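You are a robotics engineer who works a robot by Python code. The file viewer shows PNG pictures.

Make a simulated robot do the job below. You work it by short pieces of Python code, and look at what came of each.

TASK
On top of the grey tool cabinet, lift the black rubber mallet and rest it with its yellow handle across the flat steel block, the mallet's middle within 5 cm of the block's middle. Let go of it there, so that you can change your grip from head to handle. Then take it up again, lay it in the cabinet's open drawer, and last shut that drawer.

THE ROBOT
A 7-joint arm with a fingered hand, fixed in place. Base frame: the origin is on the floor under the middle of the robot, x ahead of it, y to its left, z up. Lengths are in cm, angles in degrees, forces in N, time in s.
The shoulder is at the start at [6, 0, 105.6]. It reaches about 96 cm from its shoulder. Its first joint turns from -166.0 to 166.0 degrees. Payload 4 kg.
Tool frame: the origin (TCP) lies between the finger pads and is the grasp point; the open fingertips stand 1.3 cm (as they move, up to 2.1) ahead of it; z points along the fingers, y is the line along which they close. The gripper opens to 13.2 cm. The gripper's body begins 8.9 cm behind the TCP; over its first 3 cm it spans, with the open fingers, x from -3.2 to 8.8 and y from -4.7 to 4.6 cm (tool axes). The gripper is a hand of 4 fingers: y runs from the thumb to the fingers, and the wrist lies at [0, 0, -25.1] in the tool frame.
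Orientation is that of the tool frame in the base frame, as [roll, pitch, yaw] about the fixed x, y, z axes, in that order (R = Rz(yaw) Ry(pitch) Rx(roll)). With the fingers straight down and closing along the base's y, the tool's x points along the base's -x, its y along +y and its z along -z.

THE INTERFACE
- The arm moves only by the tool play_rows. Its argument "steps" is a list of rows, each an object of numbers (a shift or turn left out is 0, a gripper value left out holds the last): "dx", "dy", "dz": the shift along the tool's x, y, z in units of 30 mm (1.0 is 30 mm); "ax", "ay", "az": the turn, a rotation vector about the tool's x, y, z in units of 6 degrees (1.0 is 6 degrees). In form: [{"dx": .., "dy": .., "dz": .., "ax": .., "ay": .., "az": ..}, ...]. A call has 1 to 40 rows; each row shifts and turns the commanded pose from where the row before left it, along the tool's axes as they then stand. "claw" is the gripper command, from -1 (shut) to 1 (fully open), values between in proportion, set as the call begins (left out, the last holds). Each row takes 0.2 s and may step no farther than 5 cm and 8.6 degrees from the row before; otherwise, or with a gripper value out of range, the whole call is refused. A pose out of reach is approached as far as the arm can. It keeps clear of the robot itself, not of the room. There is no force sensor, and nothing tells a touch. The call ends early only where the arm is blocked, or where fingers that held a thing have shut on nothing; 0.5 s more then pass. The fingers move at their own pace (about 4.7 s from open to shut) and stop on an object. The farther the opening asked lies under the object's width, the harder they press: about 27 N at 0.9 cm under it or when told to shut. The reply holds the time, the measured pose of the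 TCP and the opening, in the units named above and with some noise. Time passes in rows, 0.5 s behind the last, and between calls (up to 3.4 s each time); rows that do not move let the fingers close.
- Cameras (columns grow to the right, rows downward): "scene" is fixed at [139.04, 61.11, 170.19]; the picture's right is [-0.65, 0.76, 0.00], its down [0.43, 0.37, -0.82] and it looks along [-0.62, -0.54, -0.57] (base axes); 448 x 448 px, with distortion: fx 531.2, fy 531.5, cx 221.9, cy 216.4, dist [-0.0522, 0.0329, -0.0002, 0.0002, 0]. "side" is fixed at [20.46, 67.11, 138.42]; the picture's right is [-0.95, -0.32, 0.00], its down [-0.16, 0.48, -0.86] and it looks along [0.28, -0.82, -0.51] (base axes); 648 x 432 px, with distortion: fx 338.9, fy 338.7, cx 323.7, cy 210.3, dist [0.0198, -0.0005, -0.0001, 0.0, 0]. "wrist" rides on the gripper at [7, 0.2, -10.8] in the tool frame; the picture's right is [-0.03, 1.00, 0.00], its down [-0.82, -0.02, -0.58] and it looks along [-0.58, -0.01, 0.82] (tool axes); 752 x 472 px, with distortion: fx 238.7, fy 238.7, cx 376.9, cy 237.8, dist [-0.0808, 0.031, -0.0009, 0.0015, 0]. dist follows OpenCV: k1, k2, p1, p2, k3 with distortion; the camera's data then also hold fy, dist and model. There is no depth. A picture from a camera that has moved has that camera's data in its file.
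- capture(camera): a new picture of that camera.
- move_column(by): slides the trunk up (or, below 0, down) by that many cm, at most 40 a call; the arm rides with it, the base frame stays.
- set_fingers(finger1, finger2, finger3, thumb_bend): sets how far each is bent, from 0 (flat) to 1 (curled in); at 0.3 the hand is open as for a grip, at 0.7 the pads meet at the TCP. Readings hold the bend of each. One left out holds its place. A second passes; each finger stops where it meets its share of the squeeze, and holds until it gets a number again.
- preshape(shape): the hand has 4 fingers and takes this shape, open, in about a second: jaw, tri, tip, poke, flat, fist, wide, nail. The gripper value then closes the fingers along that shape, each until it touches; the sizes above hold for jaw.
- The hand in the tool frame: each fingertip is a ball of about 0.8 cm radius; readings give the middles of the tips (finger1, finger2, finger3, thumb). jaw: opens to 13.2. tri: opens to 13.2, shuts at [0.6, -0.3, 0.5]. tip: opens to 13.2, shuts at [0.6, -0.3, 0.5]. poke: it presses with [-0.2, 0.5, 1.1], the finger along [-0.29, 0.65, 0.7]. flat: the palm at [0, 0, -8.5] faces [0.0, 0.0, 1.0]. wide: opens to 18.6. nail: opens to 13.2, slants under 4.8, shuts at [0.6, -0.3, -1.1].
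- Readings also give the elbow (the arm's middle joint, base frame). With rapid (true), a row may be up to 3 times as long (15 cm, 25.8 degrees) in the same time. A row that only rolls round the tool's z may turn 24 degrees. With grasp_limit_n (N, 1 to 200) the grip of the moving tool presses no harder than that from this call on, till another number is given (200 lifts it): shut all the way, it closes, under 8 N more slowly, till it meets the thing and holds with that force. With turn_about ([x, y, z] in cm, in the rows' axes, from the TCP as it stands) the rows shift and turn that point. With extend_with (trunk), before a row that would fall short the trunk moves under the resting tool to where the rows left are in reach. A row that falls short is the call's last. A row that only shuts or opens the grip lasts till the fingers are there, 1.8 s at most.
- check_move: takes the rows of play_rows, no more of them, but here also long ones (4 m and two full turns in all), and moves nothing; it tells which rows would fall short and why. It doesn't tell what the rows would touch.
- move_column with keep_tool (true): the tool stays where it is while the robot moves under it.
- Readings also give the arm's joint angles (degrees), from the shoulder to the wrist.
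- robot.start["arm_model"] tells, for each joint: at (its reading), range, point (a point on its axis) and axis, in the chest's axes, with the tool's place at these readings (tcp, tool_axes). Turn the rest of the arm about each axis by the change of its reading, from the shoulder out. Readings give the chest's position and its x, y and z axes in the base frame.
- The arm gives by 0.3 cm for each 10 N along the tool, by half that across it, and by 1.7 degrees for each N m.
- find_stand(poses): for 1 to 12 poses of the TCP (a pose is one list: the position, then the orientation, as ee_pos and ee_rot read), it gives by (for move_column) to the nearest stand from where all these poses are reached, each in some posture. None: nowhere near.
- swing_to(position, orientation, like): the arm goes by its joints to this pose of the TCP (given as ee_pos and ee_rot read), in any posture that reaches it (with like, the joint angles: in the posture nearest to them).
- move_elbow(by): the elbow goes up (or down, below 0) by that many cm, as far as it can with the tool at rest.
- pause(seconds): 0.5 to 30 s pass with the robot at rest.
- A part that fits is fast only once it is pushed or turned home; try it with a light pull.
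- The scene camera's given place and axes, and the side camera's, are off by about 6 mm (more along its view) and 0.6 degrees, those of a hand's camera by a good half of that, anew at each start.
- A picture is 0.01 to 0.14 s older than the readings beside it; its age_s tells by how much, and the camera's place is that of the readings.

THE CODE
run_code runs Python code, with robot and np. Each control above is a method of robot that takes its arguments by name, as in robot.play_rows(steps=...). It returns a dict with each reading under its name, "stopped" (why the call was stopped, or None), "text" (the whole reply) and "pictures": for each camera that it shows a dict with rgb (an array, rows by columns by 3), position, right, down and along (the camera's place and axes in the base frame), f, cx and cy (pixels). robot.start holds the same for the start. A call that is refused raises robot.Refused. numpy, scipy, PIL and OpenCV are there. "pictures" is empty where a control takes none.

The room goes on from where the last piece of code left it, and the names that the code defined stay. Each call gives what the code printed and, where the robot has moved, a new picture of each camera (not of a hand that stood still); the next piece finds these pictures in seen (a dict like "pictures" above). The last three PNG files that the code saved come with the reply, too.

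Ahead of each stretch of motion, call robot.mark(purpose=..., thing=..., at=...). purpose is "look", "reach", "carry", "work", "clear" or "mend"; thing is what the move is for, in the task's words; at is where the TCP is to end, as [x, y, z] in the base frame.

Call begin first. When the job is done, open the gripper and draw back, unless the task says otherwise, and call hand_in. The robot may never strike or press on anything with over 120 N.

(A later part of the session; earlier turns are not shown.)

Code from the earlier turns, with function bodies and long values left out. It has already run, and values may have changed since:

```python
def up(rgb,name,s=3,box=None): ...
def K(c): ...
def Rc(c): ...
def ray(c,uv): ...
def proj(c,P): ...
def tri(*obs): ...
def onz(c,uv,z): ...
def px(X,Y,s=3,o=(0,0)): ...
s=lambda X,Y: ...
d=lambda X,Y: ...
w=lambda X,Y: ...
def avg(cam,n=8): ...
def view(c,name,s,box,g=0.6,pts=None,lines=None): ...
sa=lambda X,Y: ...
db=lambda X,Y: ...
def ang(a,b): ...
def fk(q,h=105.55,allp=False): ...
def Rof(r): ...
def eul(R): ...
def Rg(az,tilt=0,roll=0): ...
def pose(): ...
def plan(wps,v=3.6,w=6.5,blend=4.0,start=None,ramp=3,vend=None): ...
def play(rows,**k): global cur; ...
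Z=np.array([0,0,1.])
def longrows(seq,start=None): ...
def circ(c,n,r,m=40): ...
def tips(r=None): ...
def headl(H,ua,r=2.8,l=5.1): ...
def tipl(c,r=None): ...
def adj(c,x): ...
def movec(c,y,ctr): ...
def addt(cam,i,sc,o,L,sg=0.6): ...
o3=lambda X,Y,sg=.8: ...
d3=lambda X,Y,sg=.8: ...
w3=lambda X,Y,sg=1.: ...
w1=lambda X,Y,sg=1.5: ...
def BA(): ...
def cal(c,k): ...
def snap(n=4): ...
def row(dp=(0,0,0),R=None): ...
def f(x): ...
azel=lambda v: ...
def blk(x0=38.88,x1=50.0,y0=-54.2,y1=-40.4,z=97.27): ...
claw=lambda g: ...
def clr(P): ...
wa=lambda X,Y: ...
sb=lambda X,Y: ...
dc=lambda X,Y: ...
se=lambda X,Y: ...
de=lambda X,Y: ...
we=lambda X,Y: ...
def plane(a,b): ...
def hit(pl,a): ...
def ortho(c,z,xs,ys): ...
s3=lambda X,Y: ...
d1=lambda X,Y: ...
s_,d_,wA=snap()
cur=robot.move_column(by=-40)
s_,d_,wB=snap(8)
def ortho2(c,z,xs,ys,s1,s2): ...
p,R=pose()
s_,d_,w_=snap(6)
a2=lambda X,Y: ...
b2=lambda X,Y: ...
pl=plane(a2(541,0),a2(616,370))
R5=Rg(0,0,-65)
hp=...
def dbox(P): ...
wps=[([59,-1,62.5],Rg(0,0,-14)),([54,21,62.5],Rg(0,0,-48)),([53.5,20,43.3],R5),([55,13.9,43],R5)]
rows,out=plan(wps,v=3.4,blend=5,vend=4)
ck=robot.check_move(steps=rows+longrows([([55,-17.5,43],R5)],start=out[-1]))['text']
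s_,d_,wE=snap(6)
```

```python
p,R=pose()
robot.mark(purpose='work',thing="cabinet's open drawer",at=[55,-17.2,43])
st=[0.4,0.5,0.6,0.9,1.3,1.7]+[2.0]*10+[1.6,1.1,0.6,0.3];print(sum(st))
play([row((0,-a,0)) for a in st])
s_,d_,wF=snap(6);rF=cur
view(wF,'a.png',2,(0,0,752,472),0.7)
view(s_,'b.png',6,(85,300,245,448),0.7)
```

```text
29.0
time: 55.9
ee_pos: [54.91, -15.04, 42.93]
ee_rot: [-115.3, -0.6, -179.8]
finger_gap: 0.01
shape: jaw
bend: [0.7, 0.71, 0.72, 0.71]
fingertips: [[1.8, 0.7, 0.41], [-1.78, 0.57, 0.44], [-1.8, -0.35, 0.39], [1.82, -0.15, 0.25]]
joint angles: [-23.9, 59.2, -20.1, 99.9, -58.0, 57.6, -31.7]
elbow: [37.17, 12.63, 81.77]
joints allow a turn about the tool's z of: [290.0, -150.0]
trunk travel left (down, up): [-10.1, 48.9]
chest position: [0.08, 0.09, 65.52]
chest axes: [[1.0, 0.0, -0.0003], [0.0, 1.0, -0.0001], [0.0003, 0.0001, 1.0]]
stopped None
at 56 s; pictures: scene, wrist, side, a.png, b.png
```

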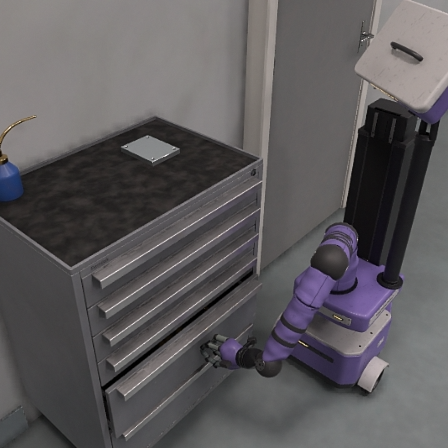

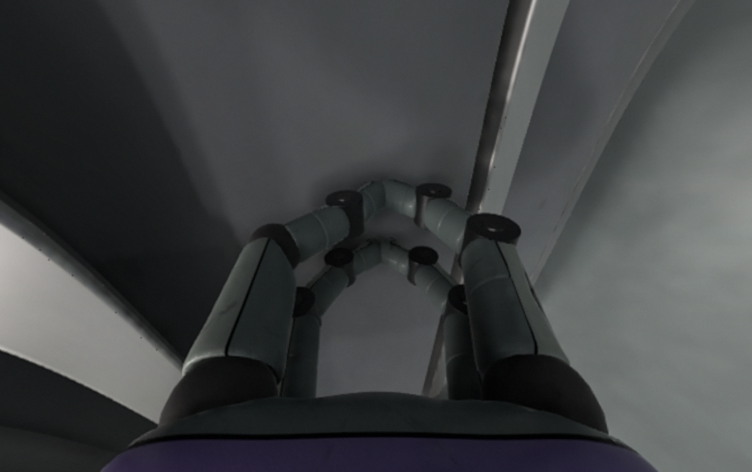

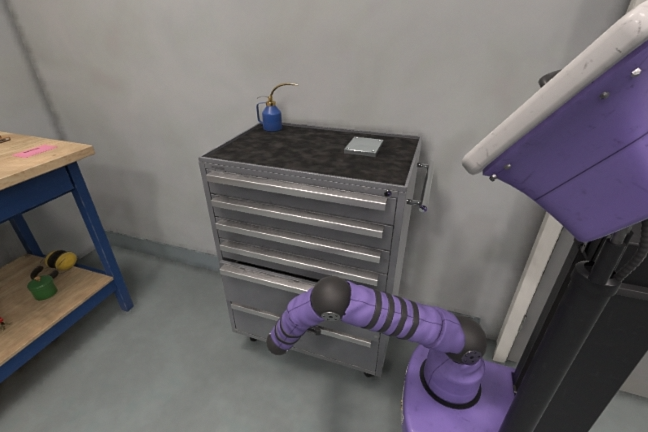

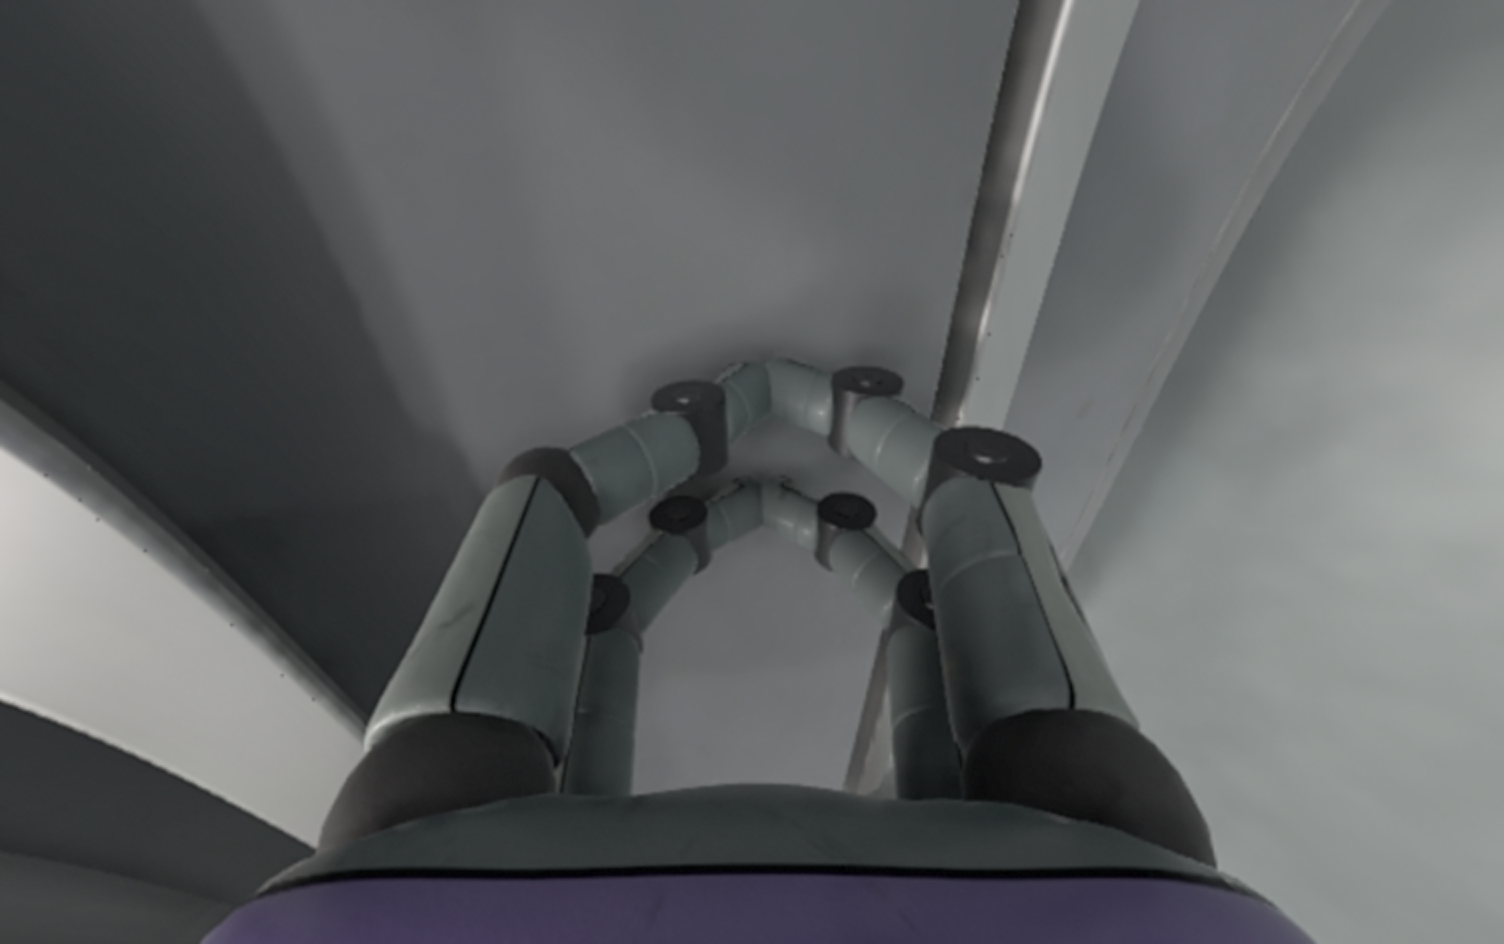

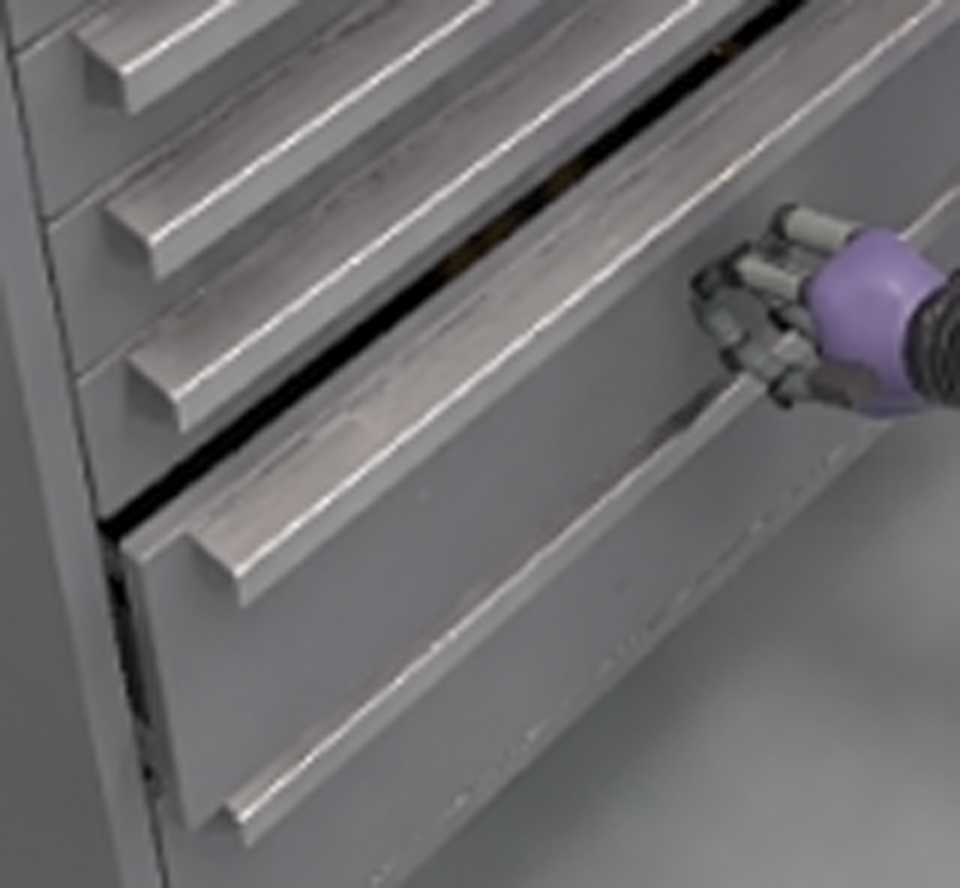

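```python
def onx(c,uv,x):
    o,dr=ray(c,uv);return (o+dr*(x-o[0])/dr[0]).round(2)
hs=[onx(s_,px(*q,6,(85,300)),89.0) for q in((122,72),(152,240),(178,398),(237,574),(241,818))];print(hs)
rest=hs[3][1]-np.interp(hs[3][2],[hs[4][2],hs[2][2]],[hs[4][1],hs[2][1]]);print('rest',rest)
assert 1.5<rest<3.5
w8=np.array([.4,.5,.5,.45,.35,.3,.2,.15]);w8*=(rest+0.3)/w8.sum()
play([row((0,-a,0)) for a in w8])
s_,d_,wG=snap(6)
view(wG,'a.png',2,(0,0,752,472),0.7)
view(s_,'b.png',6,(85,300,245,448),0.7)
```

```text
[array([ 89.  , -15.4 ,  83.43]), array([ 89.  , -15.11,  74.43]), array([ 89.  , -14.99,  65.11]), array([ 89.  , -12.61,  55.71]), array([ 89.  , -15.18,  35.32])]
rest 2.439953004363881
time: 57.9
ee_pos: [54.85, -17.67, 43.12]
ee_rot: [-115.1, -0.6, -179.9]
finger_gap: 0.01
shape: jaw
bend: [0.7, 0.71, 0.72, 0.71]
fingertips: [[1.8, 0.7, 0.41], [-1.78, 0.57, 0.44], [-1.74, -0.33, 0.29], [1.82, -0.15, 0.25]]
joint angles: [-22.0, 59.2, -21.5, 100.5, -59.9, 55.2, -31.7]
elbow: [37.4, 11.1, 81.47]
joints allow a turn about the tool's z of: [290.0, -150.0]
trunk travel left (down, up): [-10.1, 48.9]
chest position: [0.06, 0.1, 65.52]
chest axes: [[1.0, 0.0, -0.0001], [0.0, 1.0, -0.0003], [0.0001, 0.0003, 1.0]]
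stopped None
at 58 s; pictures: scene, wrist, side, a.png, b.png
```

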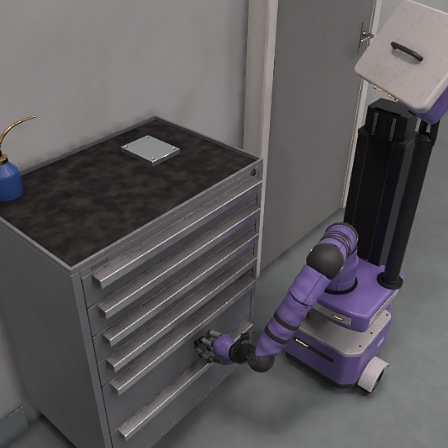

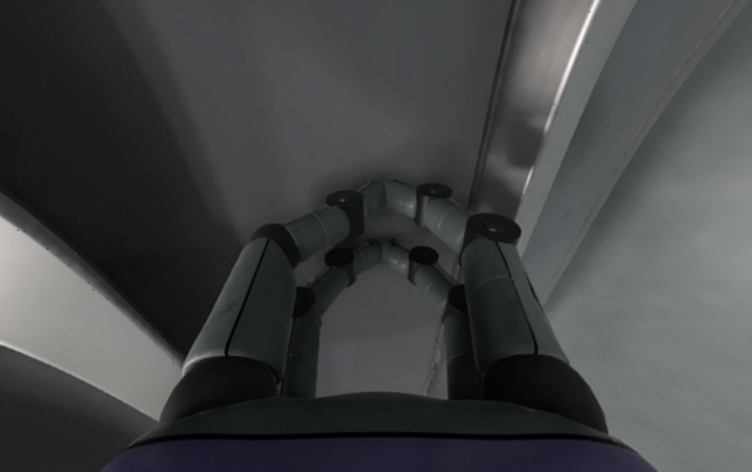

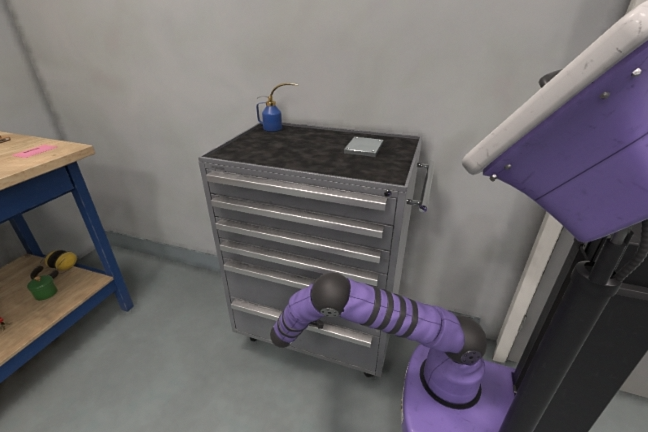

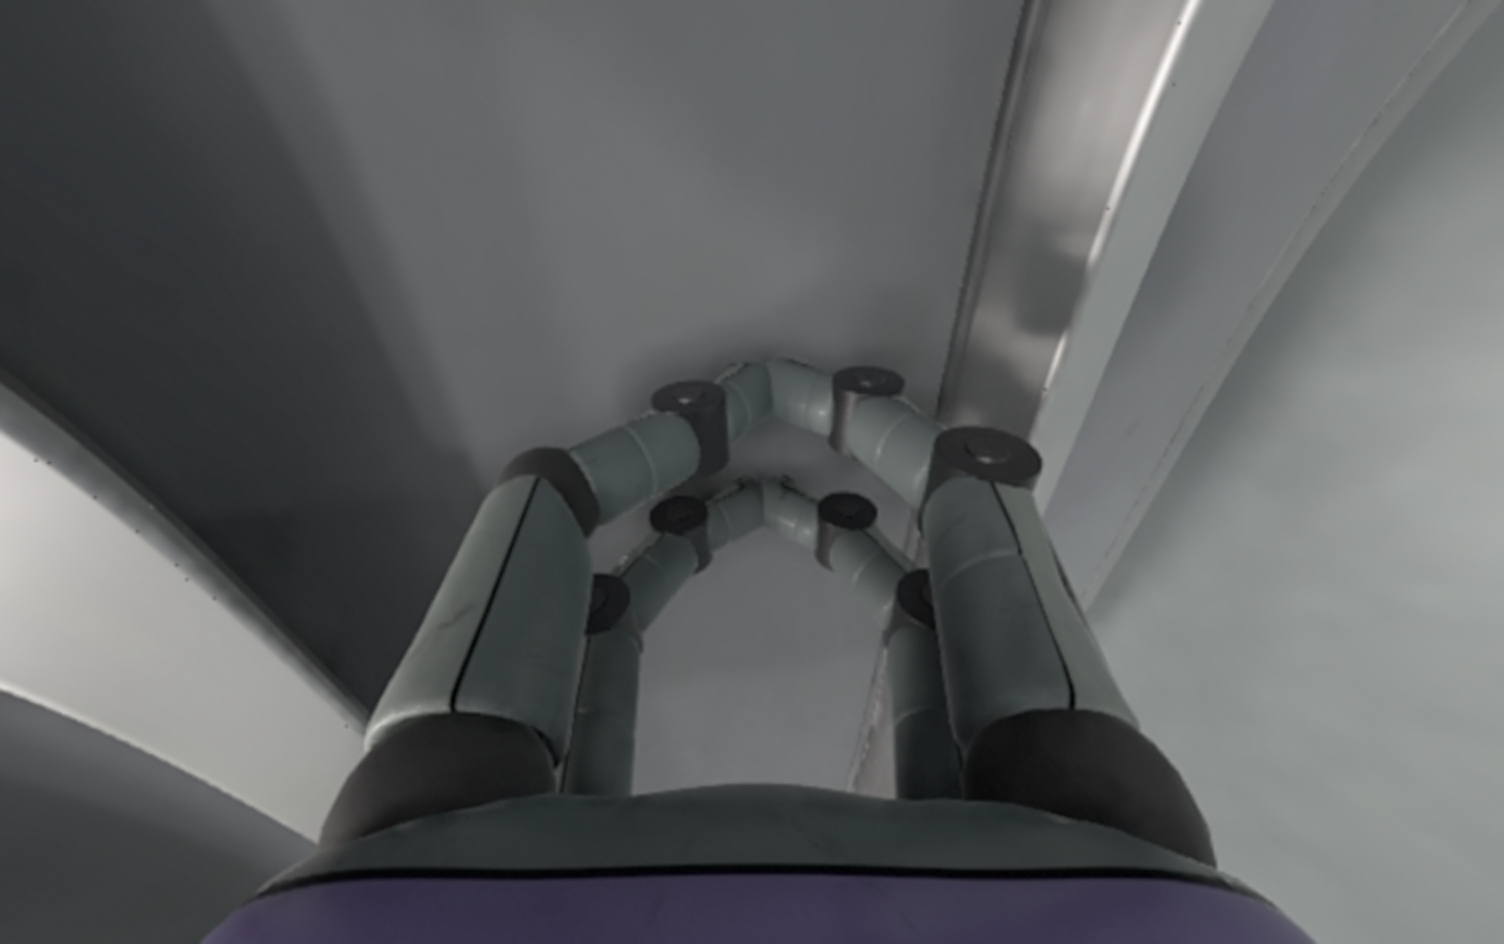

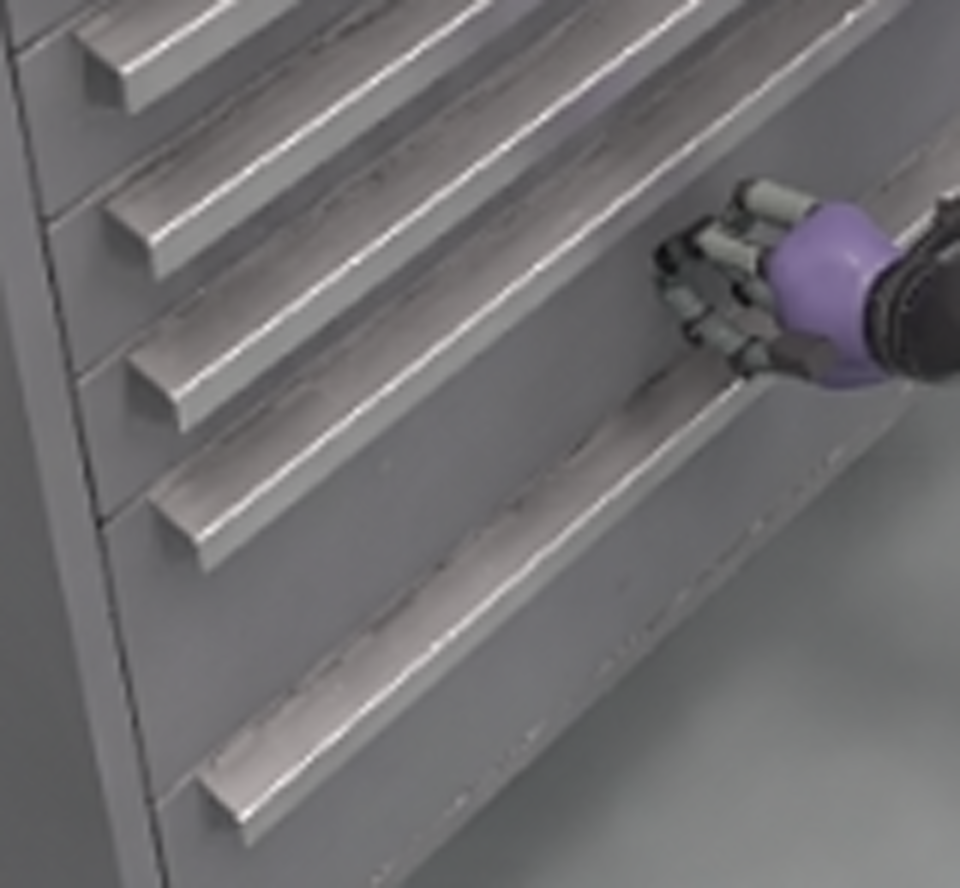

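```python
p,R=pose()
robot.mark(purpose='clear',thing="cabinet's drawer",at=[54,4,50])
rows,out=plan([(p+[0,8,0],R),([54,4,50],R)],v=2.0,ramp=2,vend=4)
ck=robot.check_move(steps=rows)['text'];assert ck.startswith('every'),ck
play(rows,claw=1)
s_,d_,w_=snap(6)
view(s_,'b.png',3,(0,90,330,448),0.7,lines=blk(x0=39.0,x1=50.1))
view(d_,'c.png',4,(180,70,450,390),0.7)
view(s_,'a.png',6,(85,300,245,448),0.7)
print(onx(s_,px(201,541,6,(85,300)),89.0))
```

```text
time: 61.2
ee_pos: [53.94, 3.83, 49.95]
ee_rot: [-115.1, -0.6, -179.9]
finger_gap: 13.13
shape: jaw
bend: [0.3, 0.3, 0.3, 0.3]
fingertips: [[1.82, 7.42, 0.48], [-1.75, 7.42, 0.51], [-1.85, -7.37, 0.5], [1.82, -7.37, 0.45]]
joint angles: [-37.0, 54.0, -12.0, 89.3, -45.3, 80.6, -37.4]
elbow: [32.11, 18.78, 84.37]
joints allow a turn about the tool's z of: [280.0, -150.0]
trunk travel left (down, up): [-10.1, 48.9]
chest position: [0.07, 0.09, 65.52]
chest axes: [[1.0, 0.0001, -0.0002], [-0.0001, 1.0, -0.0001], [0.0002, 0.0001, 1.0]]
stopped None
[ 89.   -14.93  55.9 ]
at 61 s; pictures: scene, wrist, side, b.png, c.png, a.png
```

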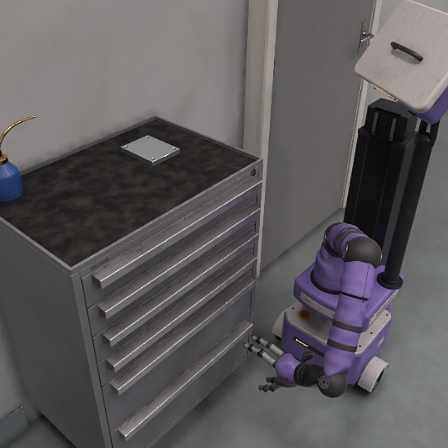

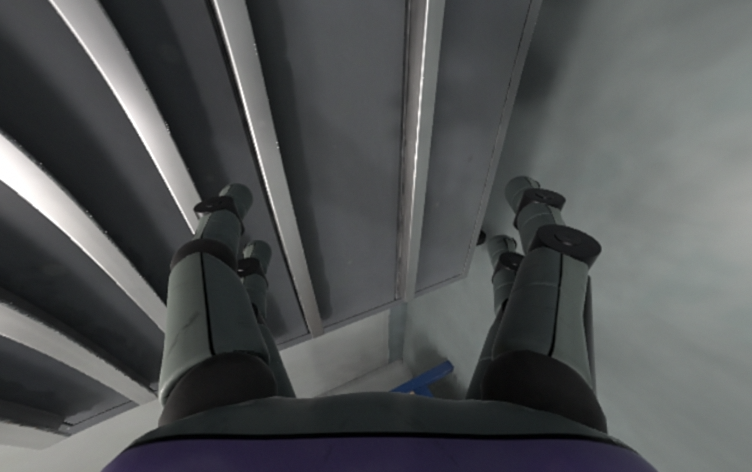

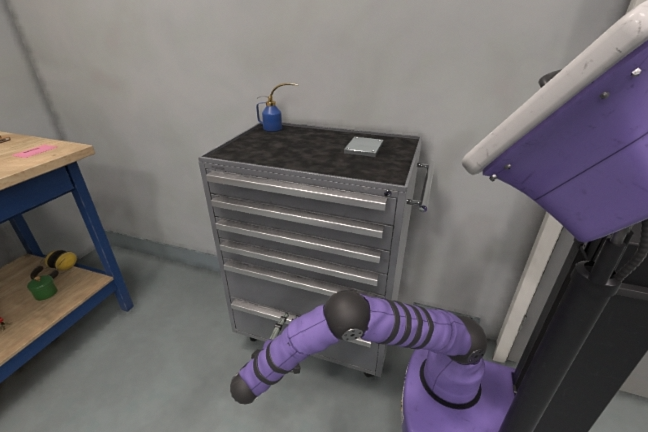

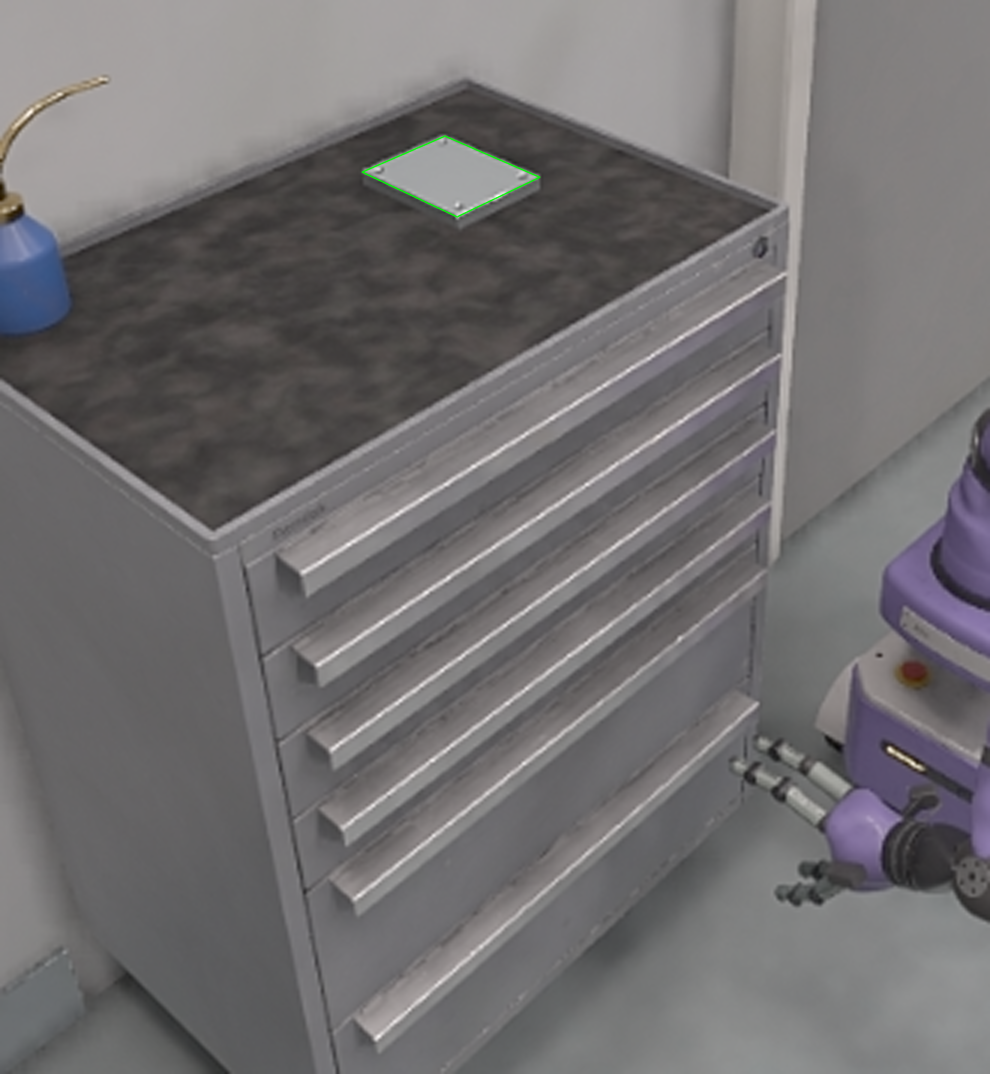

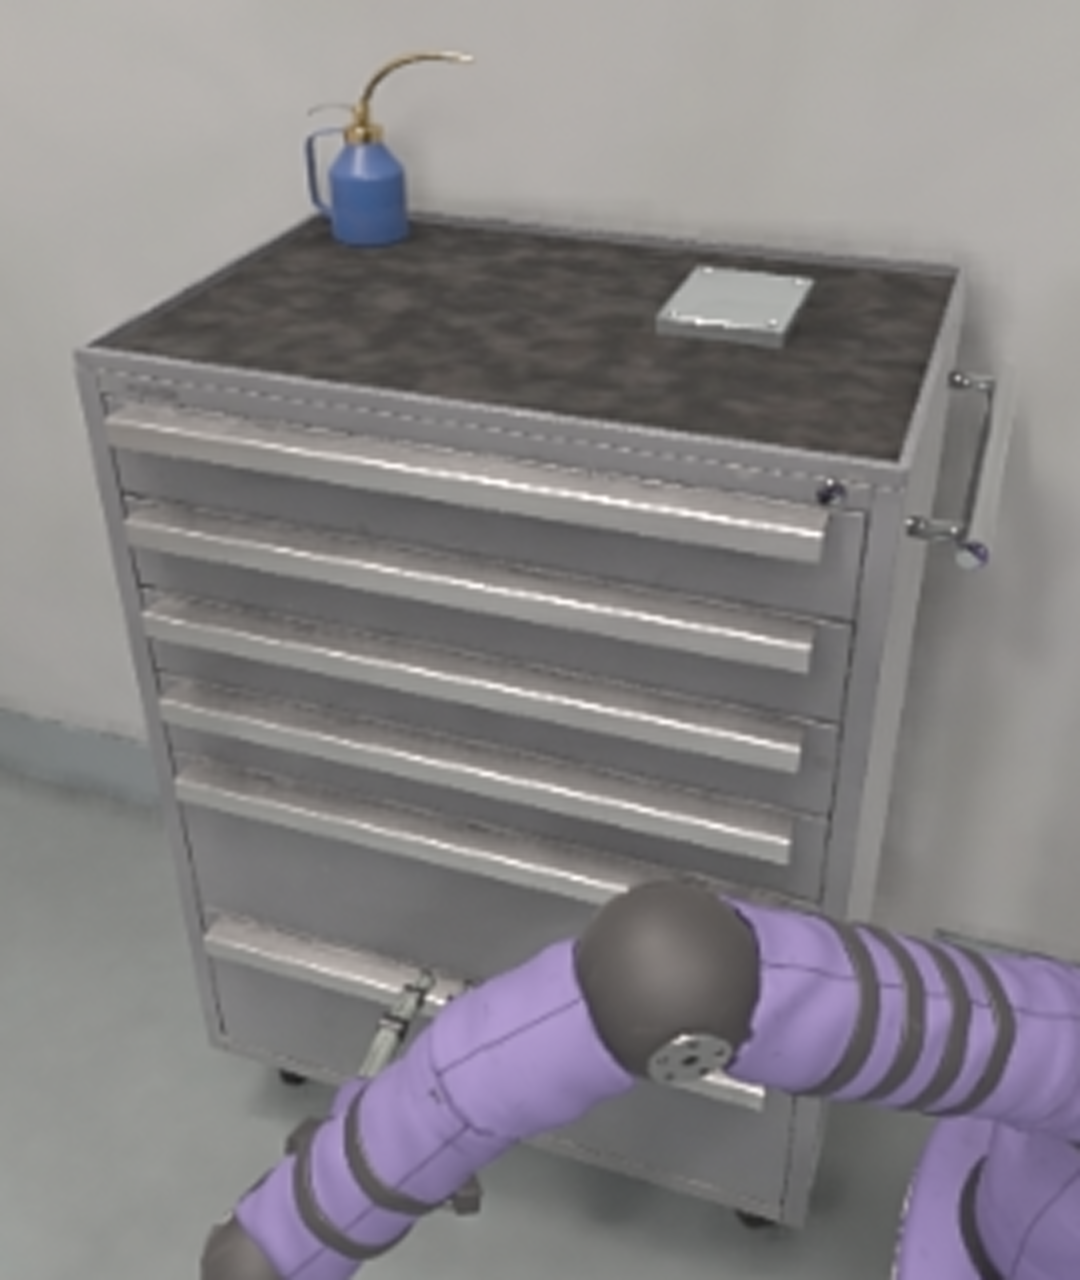

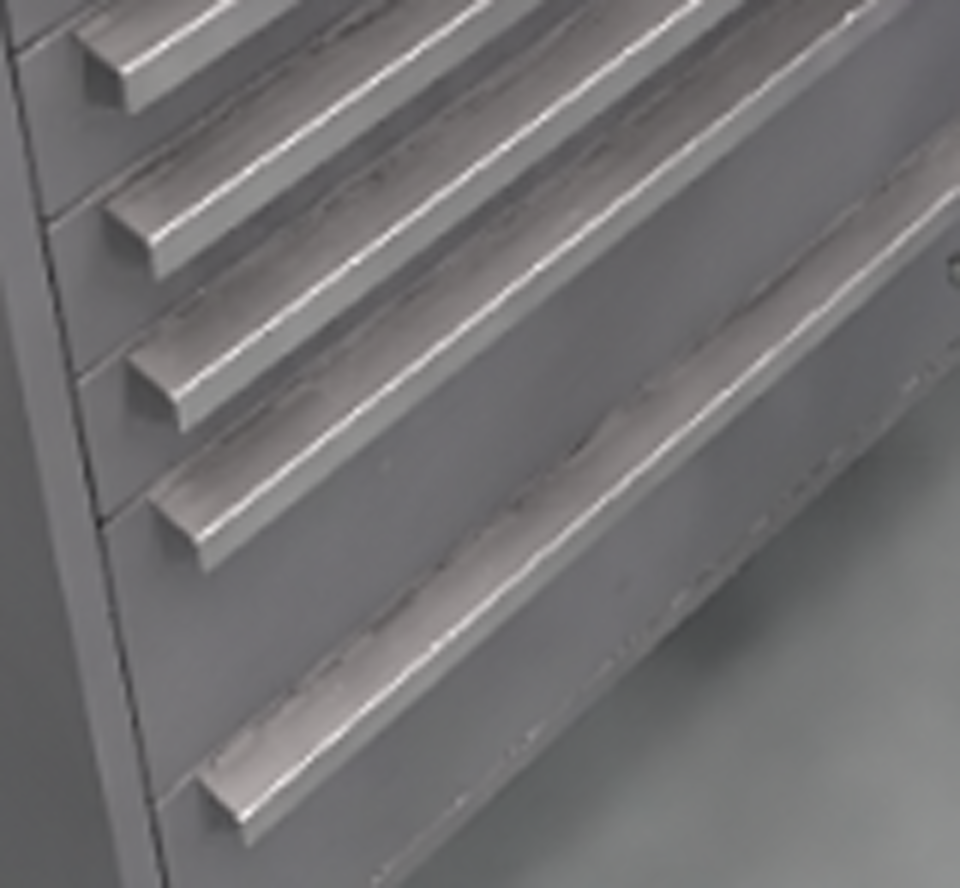

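Request:
hand_in()

```text
Handed in.
```

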